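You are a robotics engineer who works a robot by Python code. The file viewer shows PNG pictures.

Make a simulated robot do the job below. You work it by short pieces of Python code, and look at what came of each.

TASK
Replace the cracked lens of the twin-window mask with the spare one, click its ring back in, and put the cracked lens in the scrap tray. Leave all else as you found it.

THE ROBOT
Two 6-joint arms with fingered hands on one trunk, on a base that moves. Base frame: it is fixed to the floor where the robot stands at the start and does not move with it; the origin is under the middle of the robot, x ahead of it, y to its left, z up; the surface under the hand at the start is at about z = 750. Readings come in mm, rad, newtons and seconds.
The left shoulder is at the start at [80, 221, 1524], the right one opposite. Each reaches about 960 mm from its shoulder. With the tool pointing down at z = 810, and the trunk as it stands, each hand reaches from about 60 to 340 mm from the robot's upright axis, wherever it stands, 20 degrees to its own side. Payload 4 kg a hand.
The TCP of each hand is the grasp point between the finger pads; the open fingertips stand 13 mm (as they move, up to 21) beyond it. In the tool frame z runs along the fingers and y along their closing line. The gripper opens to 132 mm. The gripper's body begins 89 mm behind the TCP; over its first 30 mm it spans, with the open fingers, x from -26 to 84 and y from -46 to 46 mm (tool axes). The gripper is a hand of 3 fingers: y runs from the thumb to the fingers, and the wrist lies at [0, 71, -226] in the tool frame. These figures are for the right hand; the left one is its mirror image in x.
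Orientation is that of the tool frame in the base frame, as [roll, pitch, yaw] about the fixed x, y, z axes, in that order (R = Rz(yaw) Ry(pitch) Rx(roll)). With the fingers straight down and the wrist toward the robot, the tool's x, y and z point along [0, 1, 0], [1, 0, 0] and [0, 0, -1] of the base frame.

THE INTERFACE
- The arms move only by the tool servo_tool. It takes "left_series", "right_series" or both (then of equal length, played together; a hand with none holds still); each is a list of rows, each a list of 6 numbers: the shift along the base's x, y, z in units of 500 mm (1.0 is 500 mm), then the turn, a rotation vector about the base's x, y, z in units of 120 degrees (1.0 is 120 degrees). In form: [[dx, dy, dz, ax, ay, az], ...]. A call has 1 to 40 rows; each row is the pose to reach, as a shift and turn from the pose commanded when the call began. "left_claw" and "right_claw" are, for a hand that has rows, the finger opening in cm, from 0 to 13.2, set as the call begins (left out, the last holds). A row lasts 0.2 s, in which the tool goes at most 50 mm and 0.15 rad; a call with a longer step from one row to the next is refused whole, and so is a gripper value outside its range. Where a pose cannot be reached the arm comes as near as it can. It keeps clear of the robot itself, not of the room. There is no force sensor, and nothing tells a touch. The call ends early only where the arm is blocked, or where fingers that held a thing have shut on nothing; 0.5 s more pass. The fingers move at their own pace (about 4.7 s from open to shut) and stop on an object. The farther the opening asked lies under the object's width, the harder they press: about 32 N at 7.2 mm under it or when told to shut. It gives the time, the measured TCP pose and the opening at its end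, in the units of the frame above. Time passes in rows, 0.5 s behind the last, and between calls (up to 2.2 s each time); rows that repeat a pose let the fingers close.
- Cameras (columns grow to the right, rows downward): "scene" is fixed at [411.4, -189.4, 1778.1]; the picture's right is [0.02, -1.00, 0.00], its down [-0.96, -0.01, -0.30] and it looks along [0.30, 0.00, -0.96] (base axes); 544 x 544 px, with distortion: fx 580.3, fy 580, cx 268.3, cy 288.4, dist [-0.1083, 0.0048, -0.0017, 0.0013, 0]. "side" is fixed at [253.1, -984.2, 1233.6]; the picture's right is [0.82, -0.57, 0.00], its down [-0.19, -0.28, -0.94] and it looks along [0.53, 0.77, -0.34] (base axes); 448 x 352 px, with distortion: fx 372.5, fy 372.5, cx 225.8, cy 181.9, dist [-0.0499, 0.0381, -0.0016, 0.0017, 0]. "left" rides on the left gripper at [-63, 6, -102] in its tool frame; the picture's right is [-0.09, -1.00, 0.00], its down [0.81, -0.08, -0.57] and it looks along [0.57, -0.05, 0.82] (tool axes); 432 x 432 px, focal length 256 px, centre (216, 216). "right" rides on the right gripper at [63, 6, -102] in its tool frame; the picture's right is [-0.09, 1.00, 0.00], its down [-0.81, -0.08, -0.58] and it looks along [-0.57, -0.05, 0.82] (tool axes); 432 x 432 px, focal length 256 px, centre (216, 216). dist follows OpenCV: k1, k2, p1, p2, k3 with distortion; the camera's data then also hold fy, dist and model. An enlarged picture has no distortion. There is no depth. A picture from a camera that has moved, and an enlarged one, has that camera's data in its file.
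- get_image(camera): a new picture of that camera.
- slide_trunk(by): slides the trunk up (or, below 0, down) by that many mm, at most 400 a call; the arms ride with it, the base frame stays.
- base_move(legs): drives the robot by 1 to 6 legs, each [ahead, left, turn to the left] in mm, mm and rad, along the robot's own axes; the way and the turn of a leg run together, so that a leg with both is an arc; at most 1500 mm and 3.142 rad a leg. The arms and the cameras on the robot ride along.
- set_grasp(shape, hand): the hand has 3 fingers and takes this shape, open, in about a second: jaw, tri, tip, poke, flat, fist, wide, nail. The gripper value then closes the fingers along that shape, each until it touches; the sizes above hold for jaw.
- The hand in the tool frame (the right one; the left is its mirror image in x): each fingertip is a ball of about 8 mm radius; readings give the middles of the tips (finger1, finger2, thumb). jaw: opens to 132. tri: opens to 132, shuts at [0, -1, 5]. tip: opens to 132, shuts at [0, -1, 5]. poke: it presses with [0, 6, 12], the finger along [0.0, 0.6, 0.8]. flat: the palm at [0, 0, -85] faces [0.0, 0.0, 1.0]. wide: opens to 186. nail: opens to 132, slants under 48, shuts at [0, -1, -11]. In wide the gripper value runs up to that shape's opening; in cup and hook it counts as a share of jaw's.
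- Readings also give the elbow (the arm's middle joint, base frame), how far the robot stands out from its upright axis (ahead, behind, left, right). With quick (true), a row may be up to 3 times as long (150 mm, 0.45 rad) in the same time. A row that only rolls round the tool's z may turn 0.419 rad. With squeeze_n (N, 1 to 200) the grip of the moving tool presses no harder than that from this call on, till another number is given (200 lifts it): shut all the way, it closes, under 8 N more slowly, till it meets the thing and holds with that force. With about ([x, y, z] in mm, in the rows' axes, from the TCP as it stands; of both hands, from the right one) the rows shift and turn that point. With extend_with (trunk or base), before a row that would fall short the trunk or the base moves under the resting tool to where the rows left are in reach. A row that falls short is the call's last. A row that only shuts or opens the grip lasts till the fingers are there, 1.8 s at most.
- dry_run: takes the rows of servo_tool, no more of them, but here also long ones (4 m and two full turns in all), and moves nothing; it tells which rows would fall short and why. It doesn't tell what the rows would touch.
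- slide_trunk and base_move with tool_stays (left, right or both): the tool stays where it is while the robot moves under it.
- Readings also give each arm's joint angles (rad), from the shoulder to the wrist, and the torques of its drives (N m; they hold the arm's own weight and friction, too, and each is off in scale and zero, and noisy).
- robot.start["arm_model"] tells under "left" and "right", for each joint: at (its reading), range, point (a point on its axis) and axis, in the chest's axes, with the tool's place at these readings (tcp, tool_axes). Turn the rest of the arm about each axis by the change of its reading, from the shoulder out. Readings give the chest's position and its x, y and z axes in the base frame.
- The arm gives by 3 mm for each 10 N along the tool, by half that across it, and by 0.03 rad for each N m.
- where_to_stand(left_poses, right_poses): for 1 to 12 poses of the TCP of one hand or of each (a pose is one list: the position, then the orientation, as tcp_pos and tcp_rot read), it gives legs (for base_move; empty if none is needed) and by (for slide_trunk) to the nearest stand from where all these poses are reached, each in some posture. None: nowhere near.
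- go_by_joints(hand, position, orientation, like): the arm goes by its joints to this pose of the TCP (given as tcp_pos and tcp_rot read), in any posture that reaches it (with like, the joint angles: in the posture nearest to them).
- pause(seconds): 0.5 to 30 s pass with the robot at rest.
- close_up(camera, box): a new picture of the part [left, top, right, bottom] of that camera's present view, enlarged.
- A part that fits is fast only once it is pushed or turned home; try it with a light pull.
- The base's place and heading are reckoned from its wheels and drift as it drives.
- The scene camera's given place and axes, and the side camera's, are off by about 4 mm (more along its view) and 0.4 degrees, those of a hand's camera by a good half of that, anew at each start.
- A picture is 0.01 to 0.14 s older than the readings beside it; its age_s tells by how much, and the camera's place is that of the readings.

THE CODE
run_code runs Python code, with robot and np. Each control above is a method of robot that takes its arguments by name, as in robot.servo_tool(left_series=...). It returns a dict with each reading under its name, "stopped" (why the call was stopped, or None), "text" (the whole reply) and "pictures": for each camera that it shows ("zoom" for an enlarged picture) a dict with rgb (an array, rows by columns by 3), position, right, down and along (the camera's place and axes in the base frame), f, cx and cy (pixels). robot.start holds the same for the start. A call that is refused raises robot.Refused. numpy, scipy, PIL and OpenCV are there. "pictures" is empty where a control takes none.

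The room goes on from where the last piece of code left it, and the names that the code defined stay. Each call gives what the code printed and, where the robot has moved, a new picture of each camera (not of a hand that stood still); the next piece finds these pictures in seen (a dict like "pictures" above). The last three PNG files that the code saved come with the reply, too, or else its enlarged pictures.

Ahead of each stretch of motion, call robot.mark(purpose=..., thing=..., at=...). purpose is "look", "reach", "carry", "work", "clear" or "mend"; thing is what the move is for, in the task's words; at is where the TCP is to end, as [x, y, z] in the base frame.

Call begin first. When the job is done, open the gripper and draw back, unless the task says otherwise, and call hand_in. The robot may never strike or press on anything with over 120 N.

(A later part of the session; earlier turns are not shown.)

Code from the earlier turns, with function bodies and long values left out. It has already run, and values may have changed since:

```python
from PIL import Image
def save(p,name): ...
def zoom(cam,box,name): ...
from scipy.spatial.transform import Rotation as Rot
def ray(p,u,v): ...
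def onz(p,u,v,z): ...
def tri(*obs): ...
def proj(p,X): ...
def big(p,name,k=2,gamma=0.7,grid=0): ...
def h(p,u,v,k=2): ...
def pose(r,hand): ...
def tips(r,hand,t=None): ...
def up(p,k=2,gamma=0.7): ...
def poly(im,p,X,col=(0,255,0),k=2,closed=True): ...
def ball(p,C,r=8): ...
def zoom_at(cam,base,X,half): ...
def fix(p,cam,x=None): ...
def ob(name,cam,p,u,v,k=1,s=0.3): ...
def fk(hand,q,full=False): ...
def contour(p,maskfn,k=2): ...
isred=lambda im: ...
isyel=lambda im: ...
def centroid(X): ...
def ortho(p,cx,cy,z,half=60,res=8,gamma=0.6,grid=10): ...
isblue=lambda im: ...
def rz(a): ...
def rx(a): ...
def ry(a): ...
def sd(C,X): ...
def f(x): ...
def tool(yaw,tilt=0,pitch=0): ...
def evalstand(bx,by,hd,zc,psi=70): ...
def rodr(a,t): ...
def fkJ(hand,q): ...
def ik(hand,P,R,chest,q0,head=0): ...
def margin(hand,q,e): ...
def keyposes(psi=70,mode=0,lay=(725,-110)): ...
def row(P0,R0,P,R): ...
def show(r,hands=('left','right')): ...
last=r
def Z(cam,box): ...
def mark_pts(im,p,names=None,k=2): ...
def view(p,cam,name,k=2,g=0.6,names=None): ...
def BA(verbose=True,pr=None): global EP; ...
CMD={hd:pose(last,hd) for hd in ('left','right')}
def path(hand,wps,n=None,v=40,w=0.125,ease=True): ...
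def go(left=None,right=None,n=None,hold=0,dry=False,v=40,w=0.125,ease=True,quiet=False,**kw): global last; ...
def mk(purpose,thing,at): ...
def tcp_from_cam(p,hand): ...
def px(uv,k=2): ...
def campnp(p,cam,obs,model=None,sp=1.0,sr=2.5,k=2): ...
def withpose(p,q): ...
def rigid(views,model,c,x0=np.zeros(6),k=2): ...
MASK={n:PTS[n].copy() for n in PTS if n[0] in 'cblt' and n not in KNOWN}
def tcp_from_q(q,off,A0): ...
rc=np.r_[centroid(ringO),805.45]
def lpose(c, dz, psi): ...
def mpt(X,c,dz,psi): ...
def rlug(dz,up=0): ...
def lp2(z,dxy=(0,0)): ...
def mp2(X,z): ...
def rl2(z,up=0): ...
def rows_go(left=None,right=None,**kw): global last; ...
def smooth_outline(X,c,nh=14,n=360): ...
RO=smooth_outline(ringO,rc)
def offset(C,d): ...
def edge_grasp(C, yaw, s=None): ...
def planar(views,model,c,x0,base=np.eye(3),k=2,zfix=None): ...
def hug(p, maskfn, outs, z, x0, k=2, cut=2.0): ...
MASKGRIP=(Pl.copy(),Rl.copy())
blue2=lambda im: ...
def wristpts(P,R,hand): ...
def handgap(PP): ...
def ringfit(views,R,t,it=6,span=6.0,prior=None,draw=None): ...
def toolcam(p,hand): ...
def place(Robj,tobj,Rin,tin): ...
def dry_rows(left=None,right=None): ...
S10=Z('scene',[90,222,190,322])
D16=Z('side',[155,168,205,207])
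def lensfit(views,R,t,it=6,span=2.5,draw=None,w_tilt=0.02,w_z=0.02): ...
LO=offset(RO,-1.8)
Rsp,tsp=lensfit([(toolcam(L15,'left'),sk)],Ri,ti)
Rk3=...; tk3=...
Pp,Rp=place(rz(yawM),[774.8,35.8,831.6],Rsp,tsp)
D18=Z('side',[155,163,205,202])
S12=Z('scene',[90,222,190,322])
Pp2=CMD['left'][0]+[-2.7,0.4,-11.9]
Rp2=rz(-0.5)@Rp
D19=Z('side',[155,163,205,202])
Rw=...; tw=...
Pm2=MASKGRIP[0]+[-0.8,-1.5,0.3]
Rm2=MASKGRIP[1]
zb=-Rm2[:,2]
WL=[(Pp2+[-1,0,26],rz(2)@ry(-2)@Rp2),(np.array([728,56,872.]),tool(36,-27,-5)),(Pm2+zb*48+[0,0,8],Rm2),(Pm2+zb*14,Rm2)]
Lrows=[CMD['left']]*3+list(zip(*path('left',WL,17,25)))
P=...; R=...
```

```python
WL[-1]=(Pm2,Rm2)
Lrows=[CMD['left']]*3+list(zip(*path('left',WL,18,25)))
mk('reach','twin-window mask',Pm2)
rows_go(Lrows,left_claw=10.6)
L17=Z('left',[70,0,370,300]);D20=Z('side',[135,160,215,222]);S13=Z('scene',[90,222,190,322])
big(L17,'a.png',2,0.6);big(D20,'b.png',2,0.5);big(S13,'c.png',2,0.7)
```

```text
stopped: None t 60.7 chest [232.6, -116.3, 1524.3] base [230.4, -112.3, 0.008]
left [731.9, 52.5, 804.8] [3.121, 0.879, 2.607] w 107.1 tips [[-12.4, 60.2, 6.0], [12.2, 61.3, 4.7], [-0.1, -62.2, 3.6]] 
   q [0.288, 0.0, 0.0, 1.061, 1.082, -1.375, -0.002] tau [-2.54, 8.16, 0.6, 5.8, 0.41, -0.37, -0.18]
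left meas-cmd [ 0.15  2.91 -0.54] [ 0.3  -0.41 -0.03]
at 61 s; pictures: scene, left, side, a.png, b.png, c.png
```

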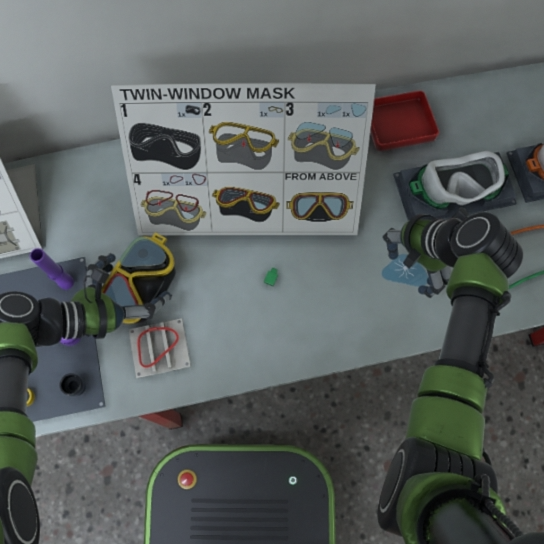

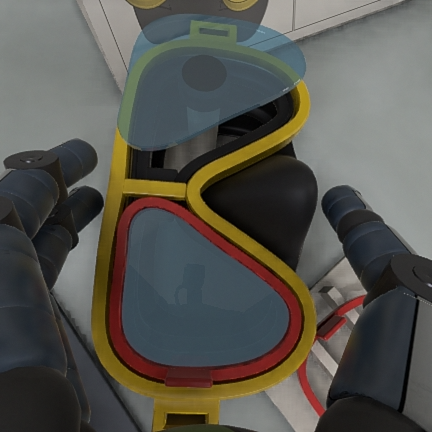

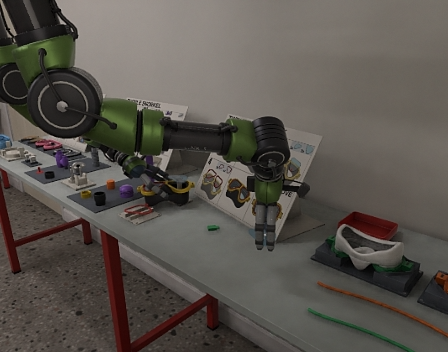

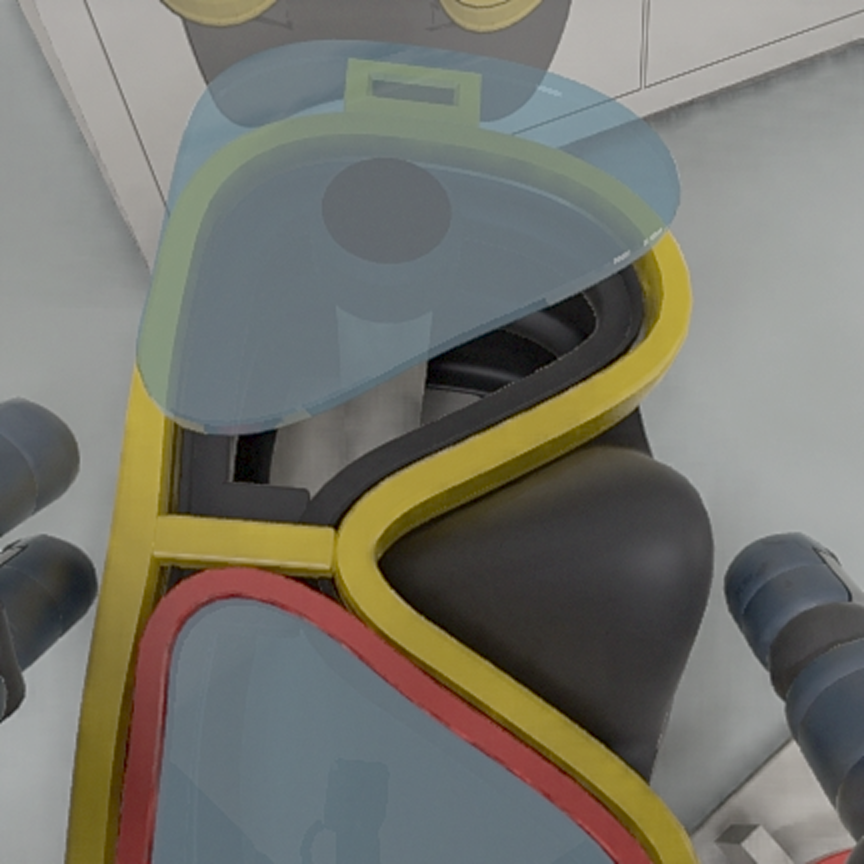

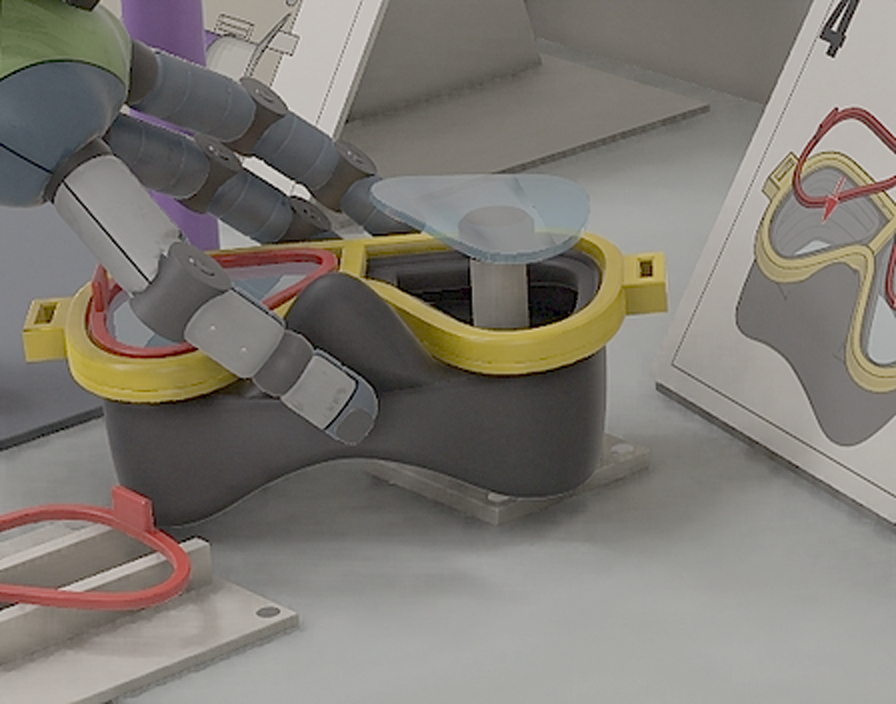

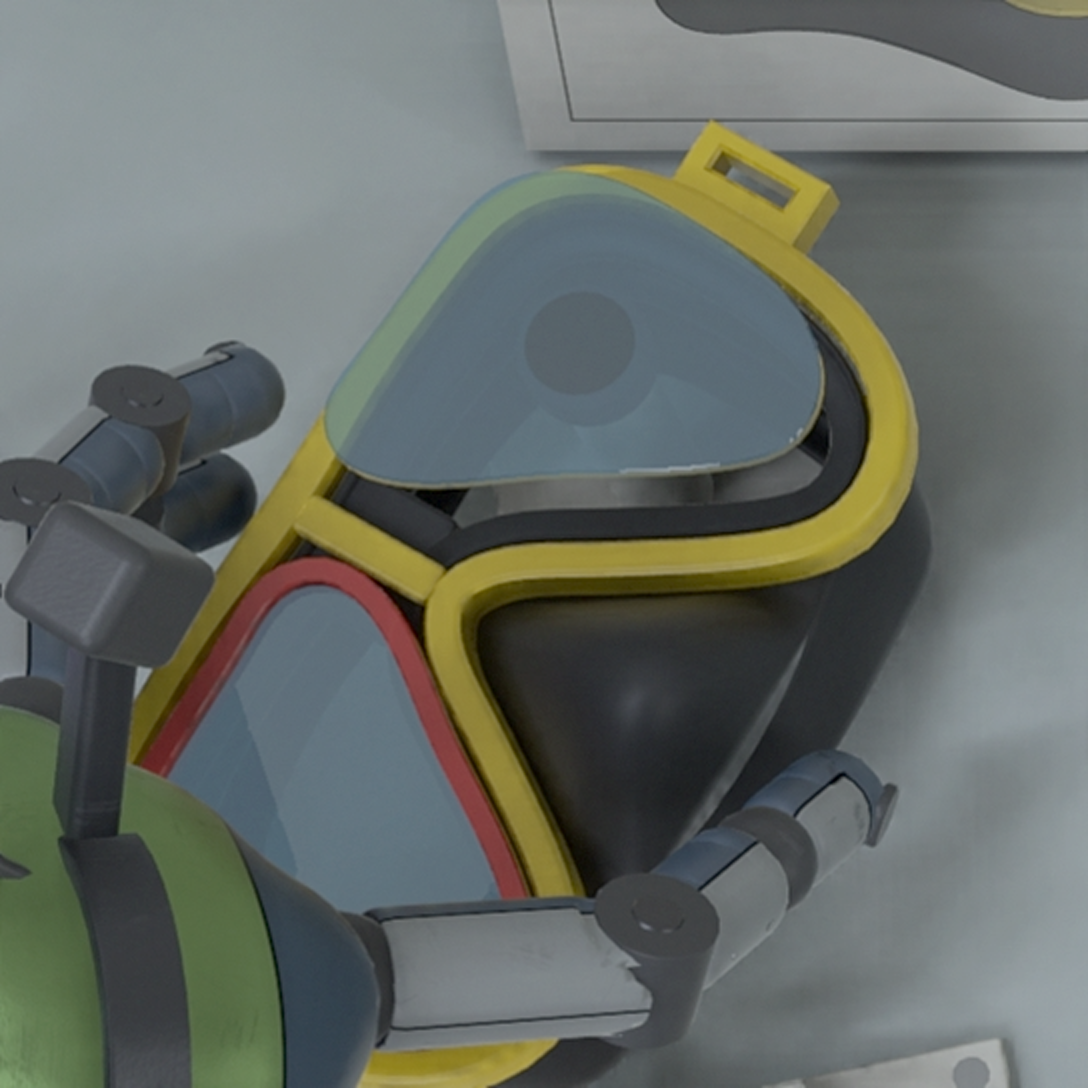

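```python
go([(Pm2,Rm2)],n=1,left_claw=7.0,squeeze_n=200)
L18=Z('left',[40,0,400,360]);D21=Z('side',[135,160,215,222]);S14=Z('scene',[90,222,190,322]);D22=Z('side',[155,168,205,207])
big(L18,'a.png',2,0.6);big(D21,'b.png',2,0.5);big(S14,'c.png',2,0.7)
Rw,tw=lensfit([(fix(D22,'side'),[]),(fix(S14,'scene'),[])],rz(60),[774,36,831.5])
```

```text
stopped: None t 61.8 chest [232.5, -116.5, 1524.3] base [230.4, -112.3, 0.008]
left [731.6, 52.1, 804.7] [3.123, 0.879, 2.607] w 79.0 tips [[-12.0, 50.1, 5.9], [11.1, 45.7, 5.1], [0.6, -48.3, 4.0]] 
   q [0.288, 0.0, 0.0, 1.061, 1.082, -1.375, 0.0] tau [-1.76, 6.86, 0.84, 5.24, 0.32, -0.29, -0.1]
left meas-cmd [-0.15  2.51 -0.64] [ 0.24 -0.38 -0.12]
lensfit n [116, 102] rms 0.524 [774.21  36.83 830.98] [ 0.58  0.52 58.84]
at 62 s; pictures: scene, left, side, a.png, b.png, c.png
```

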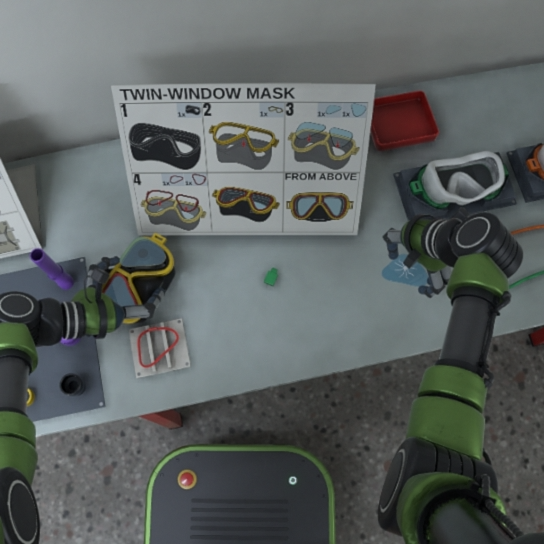

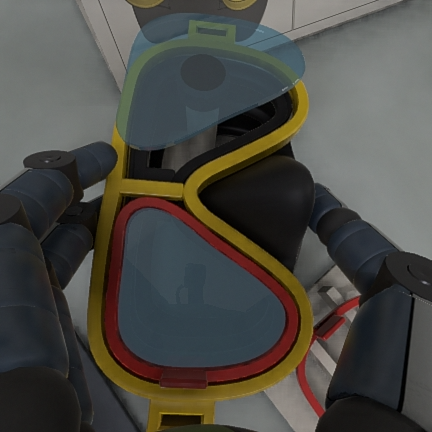

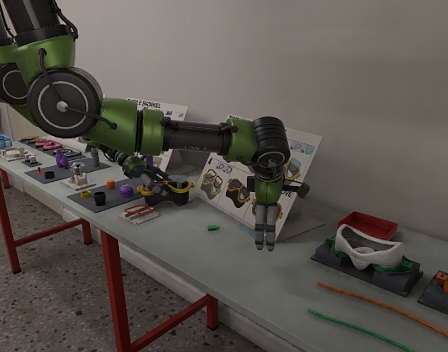

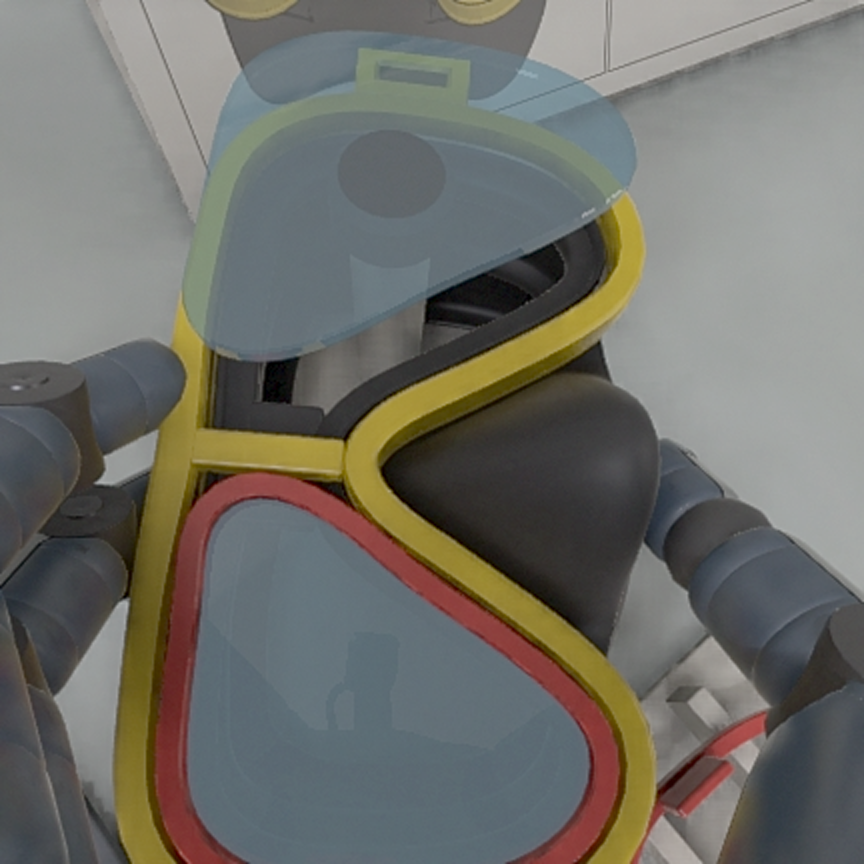

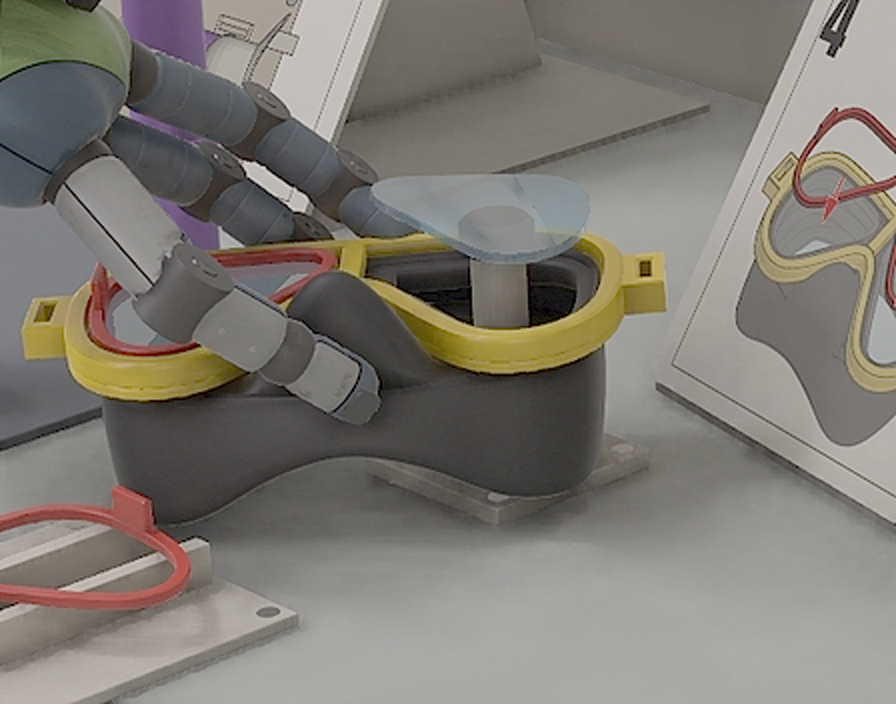

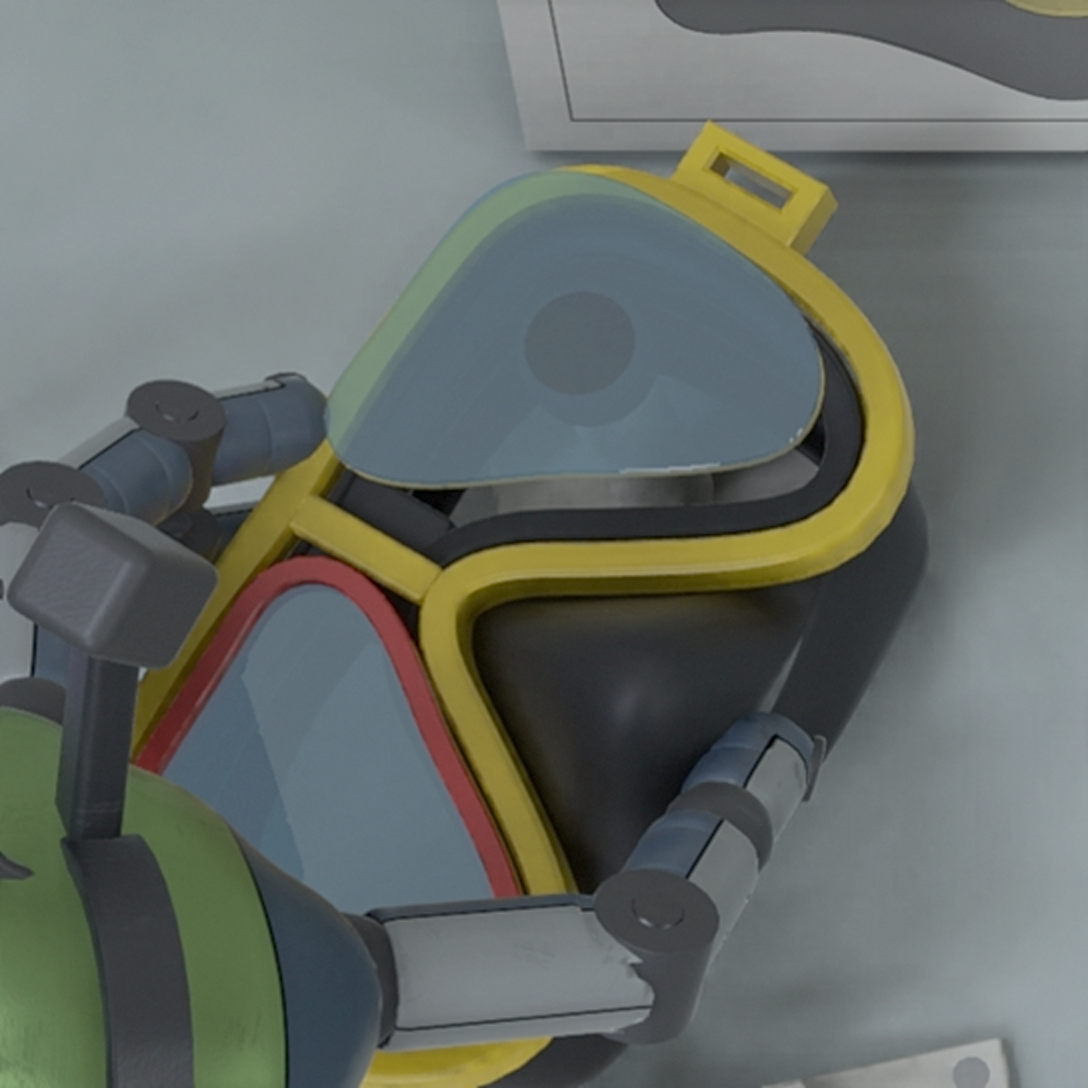

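```python
Rk4,tk4=rigid([(fix(S14,'scene'),{'lugF':(709,121),'lugN':(830,184),'brF':(300,511),'brN':(431,584)}),
 (fix(D21,'side'),{'lugF':(663,253),'lugN':(664,282),'lugNb':(666,311),'brF':(352,243),'llF':(32,299),'llN':(22,327)})],MASK,rc,np.r_[128,250,5,0,0,60.])
c4=Rk4@rc+tk4;print(c4,Rot.from_matrix(Rk4).as_euler('xyz',degrees=True))
Rlev=rz(59.2)@ry(0.68);ctar=np.array([774.3,36.6,823.5])
dR=Rlev@Rk4.T
Pl,Rl=CMD['left'];Pn=ctar+dR@(Pl-c4);Rn=dR@Rl;print(Pn-Pl,Rot.from_matrix(dR).as_rotvec(degrees=True))
mk('work','spare lens into the mask',Pn)
go([(Pl+[0,0,6],Rl),(Pn,Rn)],n=5)
L19=Z('left',[70,0,370,300]);D23=Z('side',[135,160,215,222]);S15=Z('scene',[90,222,190,322]);D24=Z('side',[155,168,205,207])
big(L19,'a.png',2,0.6);big(D23,'b.png',2,0.5);big(S15,'c.png',2,0.7)
```

```text
rigid [126.26 249.36   4.76  -1.97  -1.59  58.86] rms 0.27489639363606333
[772.77  34.88 810.21] [-2.39 -0.4  58.88]
[ 1.27  1.51 15.24] [0.31 2.6  0.32]
stopped: None t 63.2 chest [232.7, -116.3, 1524.2] base [230.4, -112.3, 0.008]
left [731.8, 50.1, 819.9] [-3.132, 0.844, 2.63] w 78.6 tips [[-12.0, 50.1, 5.9], [11.1, 45.7, 5.1], [0.6, -48.3, 4.0]] 
   q [0.279, -0.019, 0.0, 1.155, 1.056, -1.419, 0.108] tau [-2.43, 7.32, 0.92, 6.46, 0.59, -0.45, -0.12]
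left meas-cmd [-1.22 -1.   -0.68] [ 0.01 -0.72 -0.35]
at 63 s; pictures: scene, left, side, a.png, b.png, c.png
```

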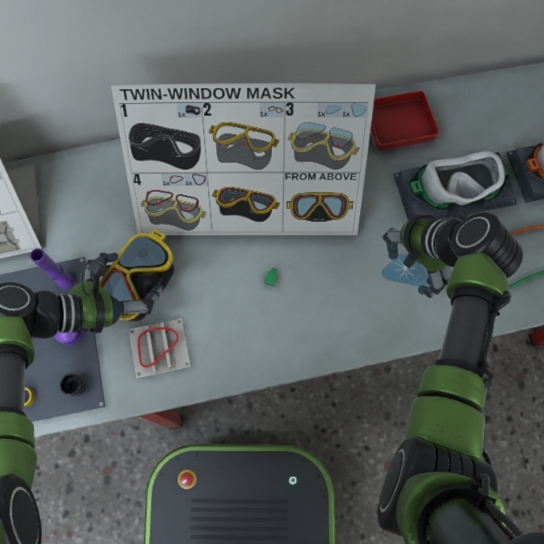

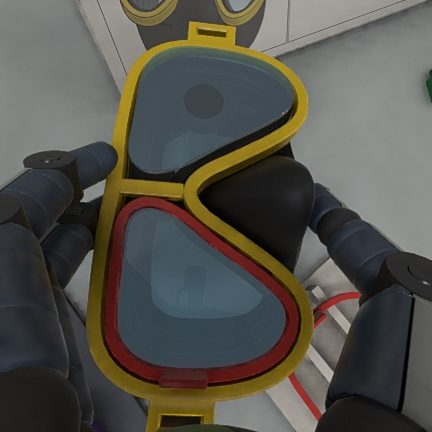

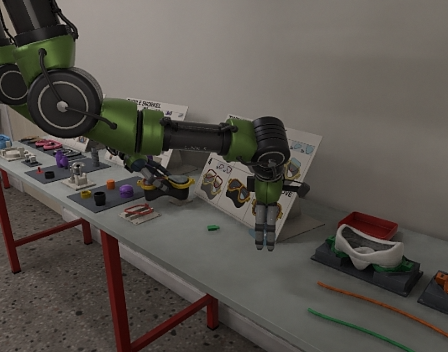

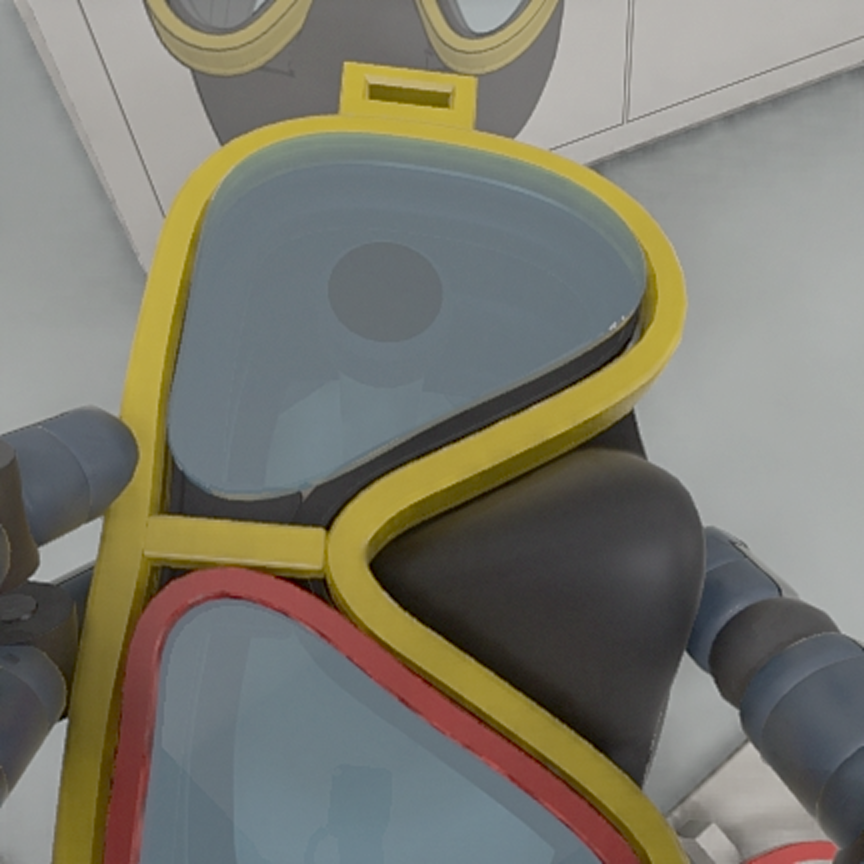

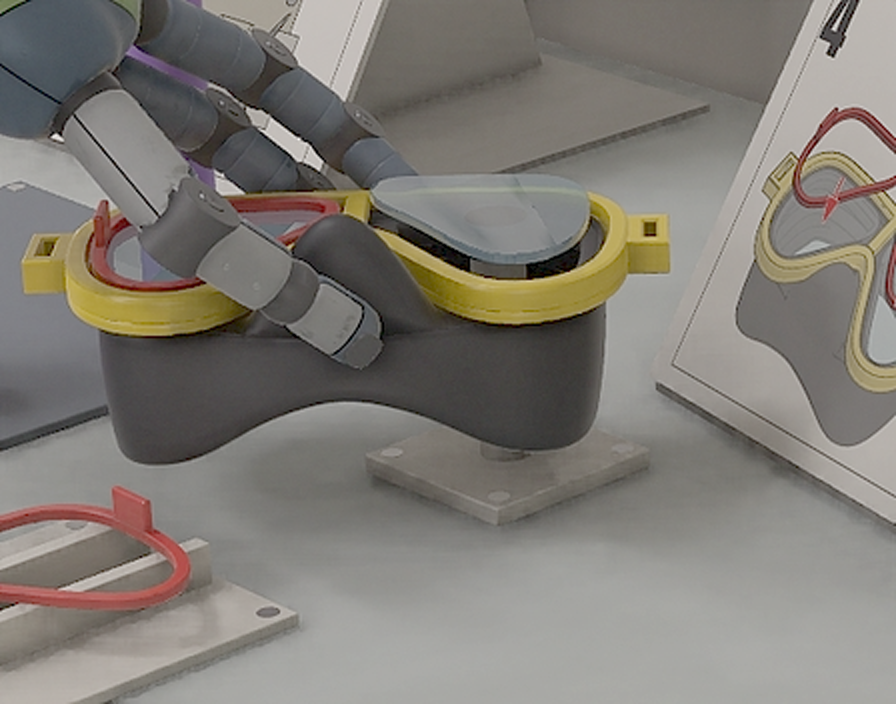

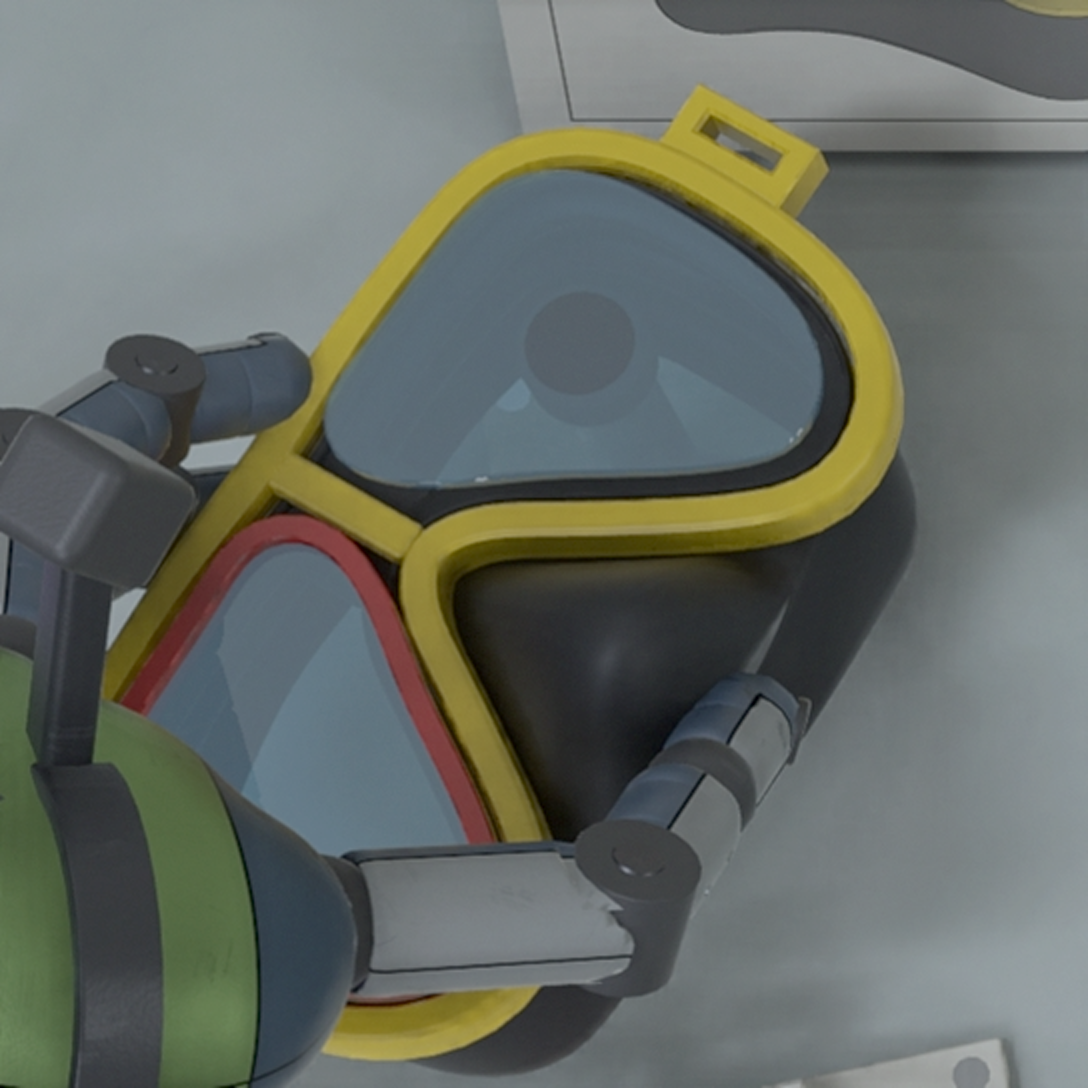

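```python
Rk5,tk5=rigid([(fix(S15,'scene'),{'lugF':(699,85),'lugN':(821,149),'brF':(283,470),'brN':(412,543)}),
 (fix(D23,'side'),{'lugF':(667,214),'lugN':(668,243),'lugNb':(670,273),'brF':(356,196),'llF':(33,234),'llN':(22,262),'ltN':(100,215),'ltF':(105,200)})],MASK,rc,np.r_[128,250,15,0,0,60.])
c5=Rk5@rc+tk5;print(c5,Rot.from_matrix(Rk5).as_euler('xyz',degrees=True))
M5={n:Rk5@X+tk5 for n,X in MASK.items()}
cap=tri((fix(S15,'scene'),*px((580,343))),(fix(D19,'side'),*px((433,290))));print('cap',cap);M5['cap']=onz(fix(S15,'scene'),*px((580,343)),830);print(M5['cap'])
L19q=campnp(L19,'left',{'lugF':(343,61),'lugN':(477,77),'brF':(146,536),'brN':(326,547),'cap':(385,291)},M5,sp=2)
Rw,tw=lensfit([(L19q,[]),(fix(S15,'scene'),[]),(fix(D24,'side'),[])],rz(59),[774,36.5,831.5],w_tilt=30,w_z=30)
def frame_edge(p,z): return hug(p,isyel,[offset(RO,0.6)],z,[c5[0],c5[1],59],cut=1.5)
Image.fromarray(ortho(fix(S15,'scene'),774,36,c5[2]+2.4,55,8,grid=0)).save('a.png')
im=up(S15);q=fix(S15,'scene')
poly(im,q,offset(LO,-0.5)@Rw.T+np.r_[tw[:2],c5[2]+2.4]);Image.fromarray(im[80:620,260:940].repeat(2,0).repeat(2,1)).save('a.png')
im=up(L19);poly(im,L19q,offset(LO,-0.5)@Rw.T+np.r_[tw[:2],c5[2]+2.4]);Image.fromarray(im).save('b.png')
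```

```text
rigid [128.07 248.92  18.51  -0.4    0.9   58.81] rms 0.3538411705075396
[774.59  34.44 823.96] [ 0.09  0.94 58.82]
cap (array([775.1 ,  35.74, 829.06]), [0.05, 0.05])
[774.69  35.53 830.  ]
pnp left [ 2.06 -0.54  1.84  2.5   0.11  0.07] rms 0.20701187893030834
lensfit n [115, 106, 87] rms 0.959 [771.69  34.68 831.49] [-1.67 -1.07 54.44]
at 63 s; pictures: a.png, b.png
```

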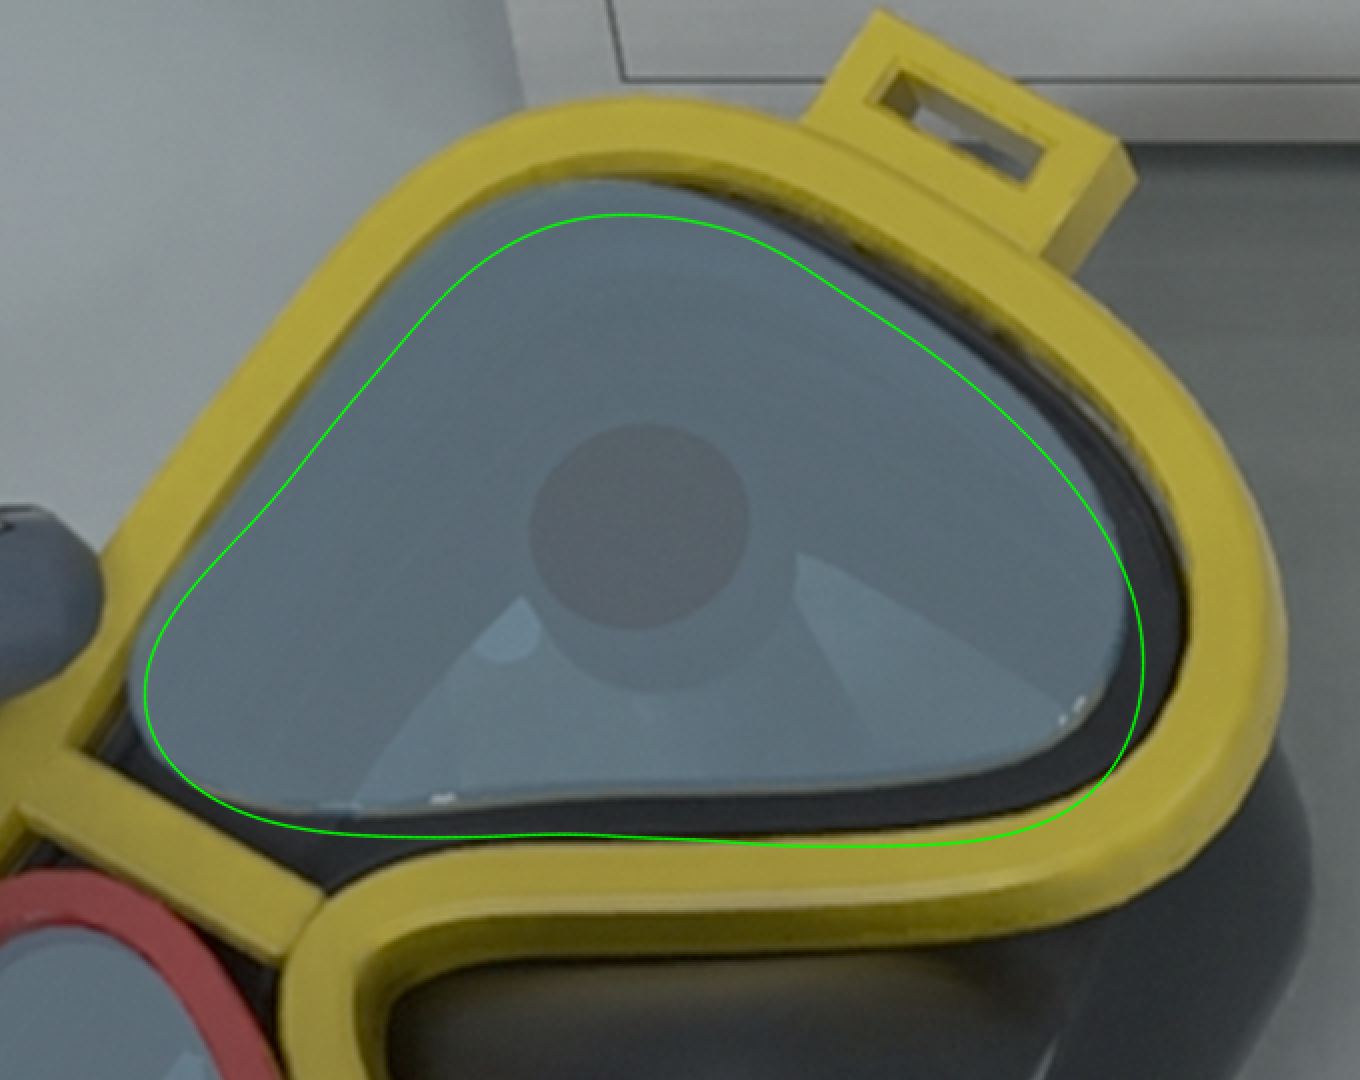

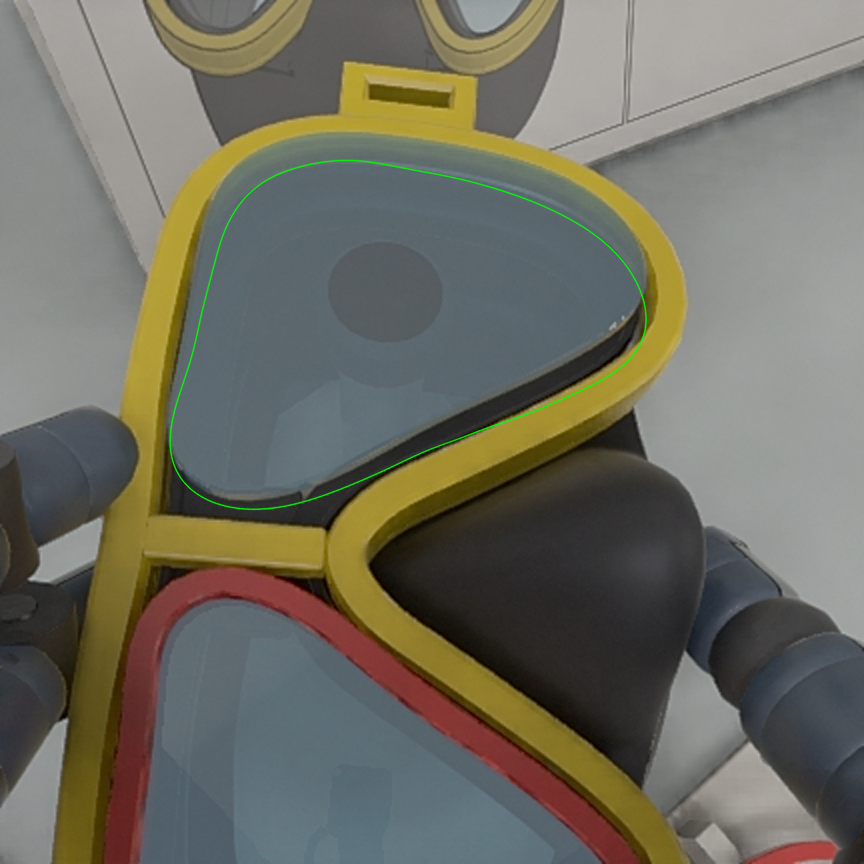

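```python
def bluech(q):
    q=dict(q);im=q['rgb'].copy();b=im[...,2];q['rgb']=np.dstack([0*b,b,b]);return q
for views in ([(bluech(fix(S15,'scene')),[])],[(bluech(L19q),[])]):
    Rw,tw=lensfit(views,rz(59),[774,36.5,831.5],w_tilt=300,w_z=300,span=1.2)
    print('offset',tw-c5)
Rw,tw=lensfit([(bluech(fix(S15,'scene')),[])],rz(59),[774,36.5,831.5],w_tilt=300,w_z=300,span=1.2)
im=up(S15);q=fix(S15,'scene')
poly(im,q,offset(LO,-0.5)@Rw.T+np.r_[tw[:2],c5[2]+2.4]);poly(im,q,offset(RO,0.5)@rz(58.8).T+c5+[0,0,2.4],(255,0,255));Image.fromarray(im[80:620,260:940].repeat(2,0).repeat(2,1)).save('a.png')
im=up(L19);poly(im,L19q,offset(LO,-0.5)@Rw.T+np.r_[tw[:2],c5[2]+2.4]);poly(im,L19q,offset(RO,0.5)@rz(58.8).T+c5+[0,0,2.4],(255,0,255));Image.fromarray(im).save('b.png')
```

```text
lensfit n [119] rms 0.45 [773.2   35.54 831.5 ] [ 0.    0.   58.94]
offset [-1.39  1.1   7.54]
lensfit n [120] rms 0.42 [773.23  35.01 831.5 ] [ 0.    0.   59.55]
offset [-1.36  0.57  7.54]
lensfit n [119] rms 0.45 [773.2   35.54 831.5 ] [ 0.    0.   58.94]
at 63 s; pictures: a.png, b.png
```

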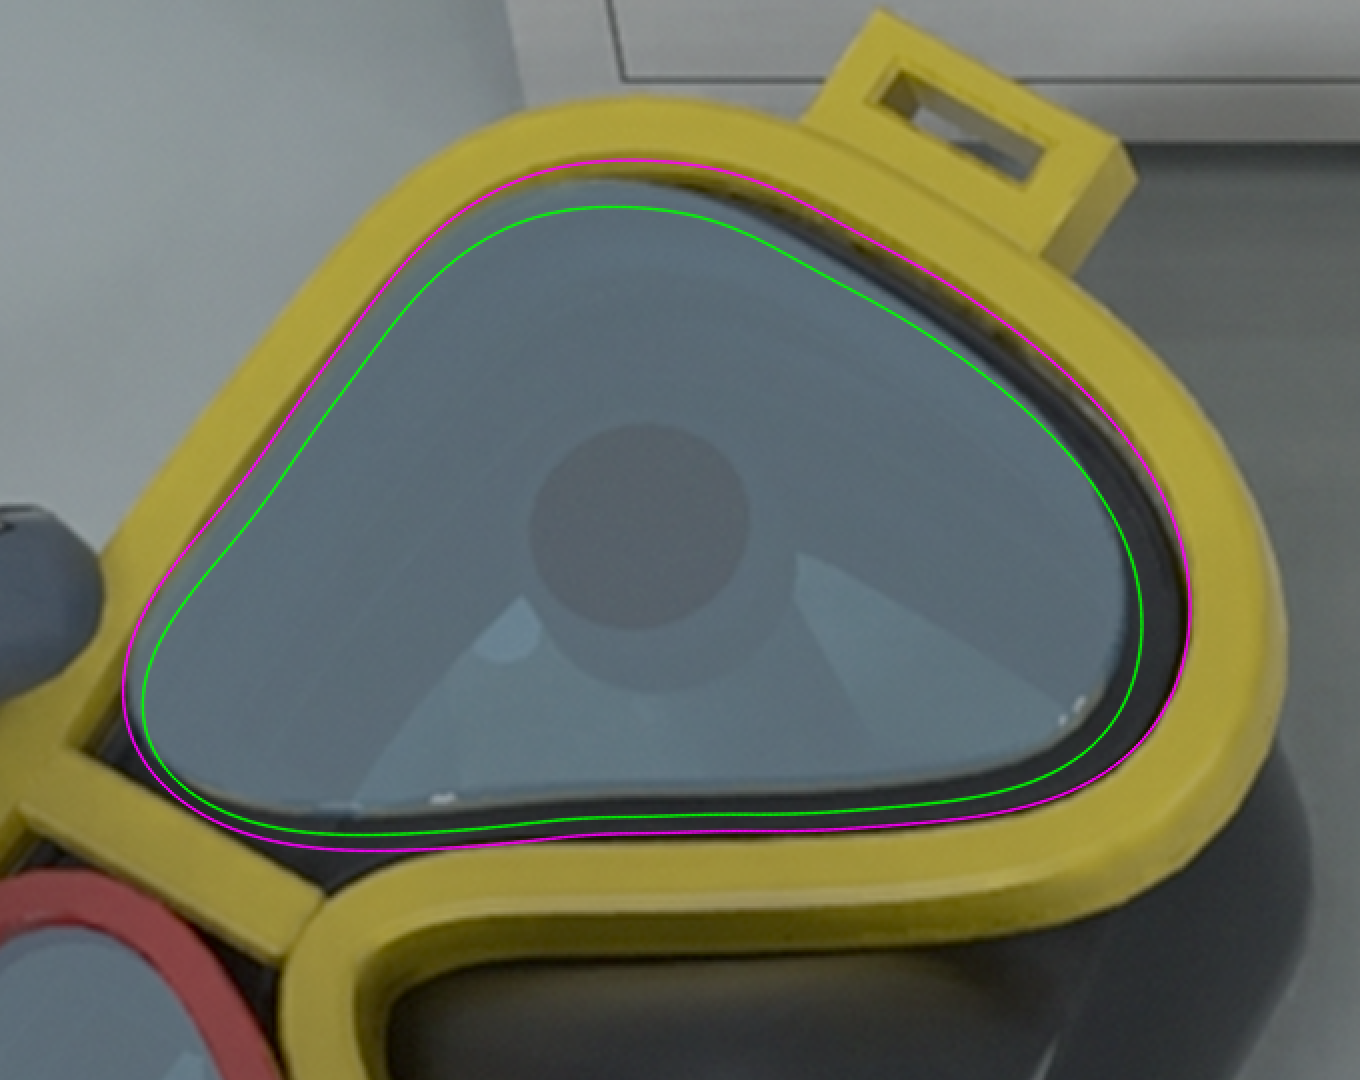

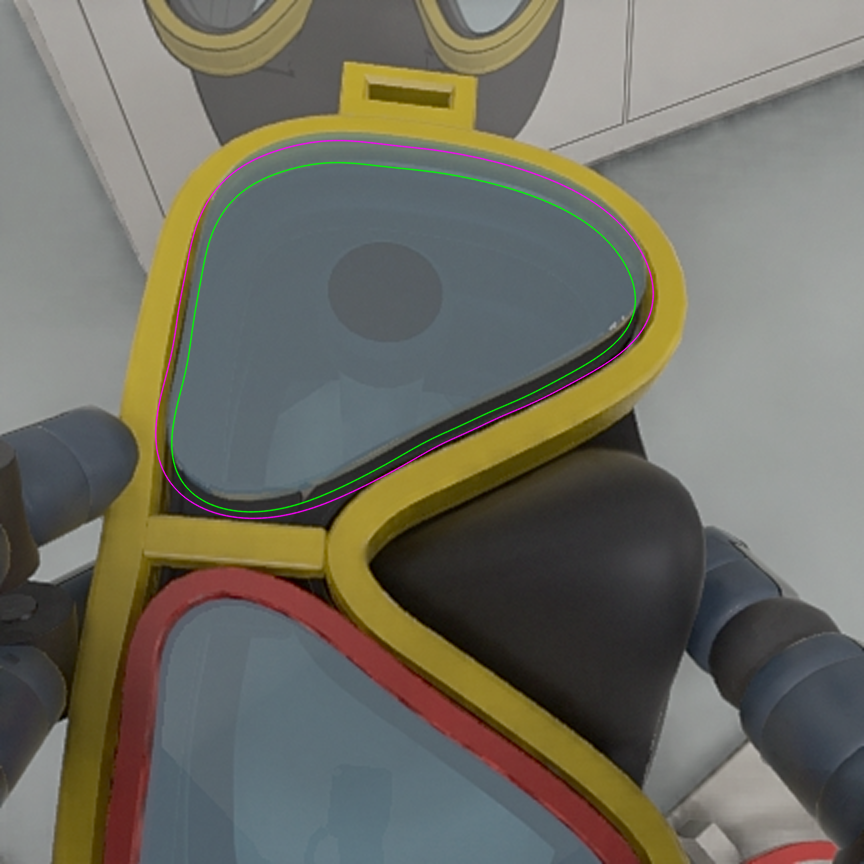

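```python
Pl,Rl=CMD['left'];d=np.array([-1.2,1.0,0]);dRz=rz(0.3)
Pn=c5+d+dRz@(Pl-c5);Rn=dRz@Rl
mk('work','spare lens into the mask',Pn+[0,0,18])
rows_go([(Pn+[0,0,z],Rn) for z in (1,2.5,5,7.5,10,14,18)])
L20=Z('left',[100,0,330,230]);D25=Z('side',[135,155,215,217]);S16=Z('scene',[90,215,190,315])
big(L20,'a.png',2,0.6);big(D25,'b.png',2,0.5);big(S16,'c.png',2,0.7)
```

```text
stopped: None t 65.2 chest [232.6, -116.2, 1524.2] base [230.4, -112.3, 0.008]
left [731.6, 51.8, 838.6] [-3.124, 0.834, 2.642] w 78.6 tips [[-12.0, 50.1, 5.9], [11.1, 45.7, 5.1], [0.6, -48.3, 4.0]] 
   q [0.281, -0.052, 0.0, 1.255, 1.047, -1.45, 0.178] tau [-2.24, 6.83, 0.89, 6.78, 0.73, -0.29, -0.13]
left meas-cmd [-0.13 -0.09  0.02] [ 0.02 -0.07 -0.3 ]
at 65 s; pictures: scene, left, side, a.png, b.png, c.png
```

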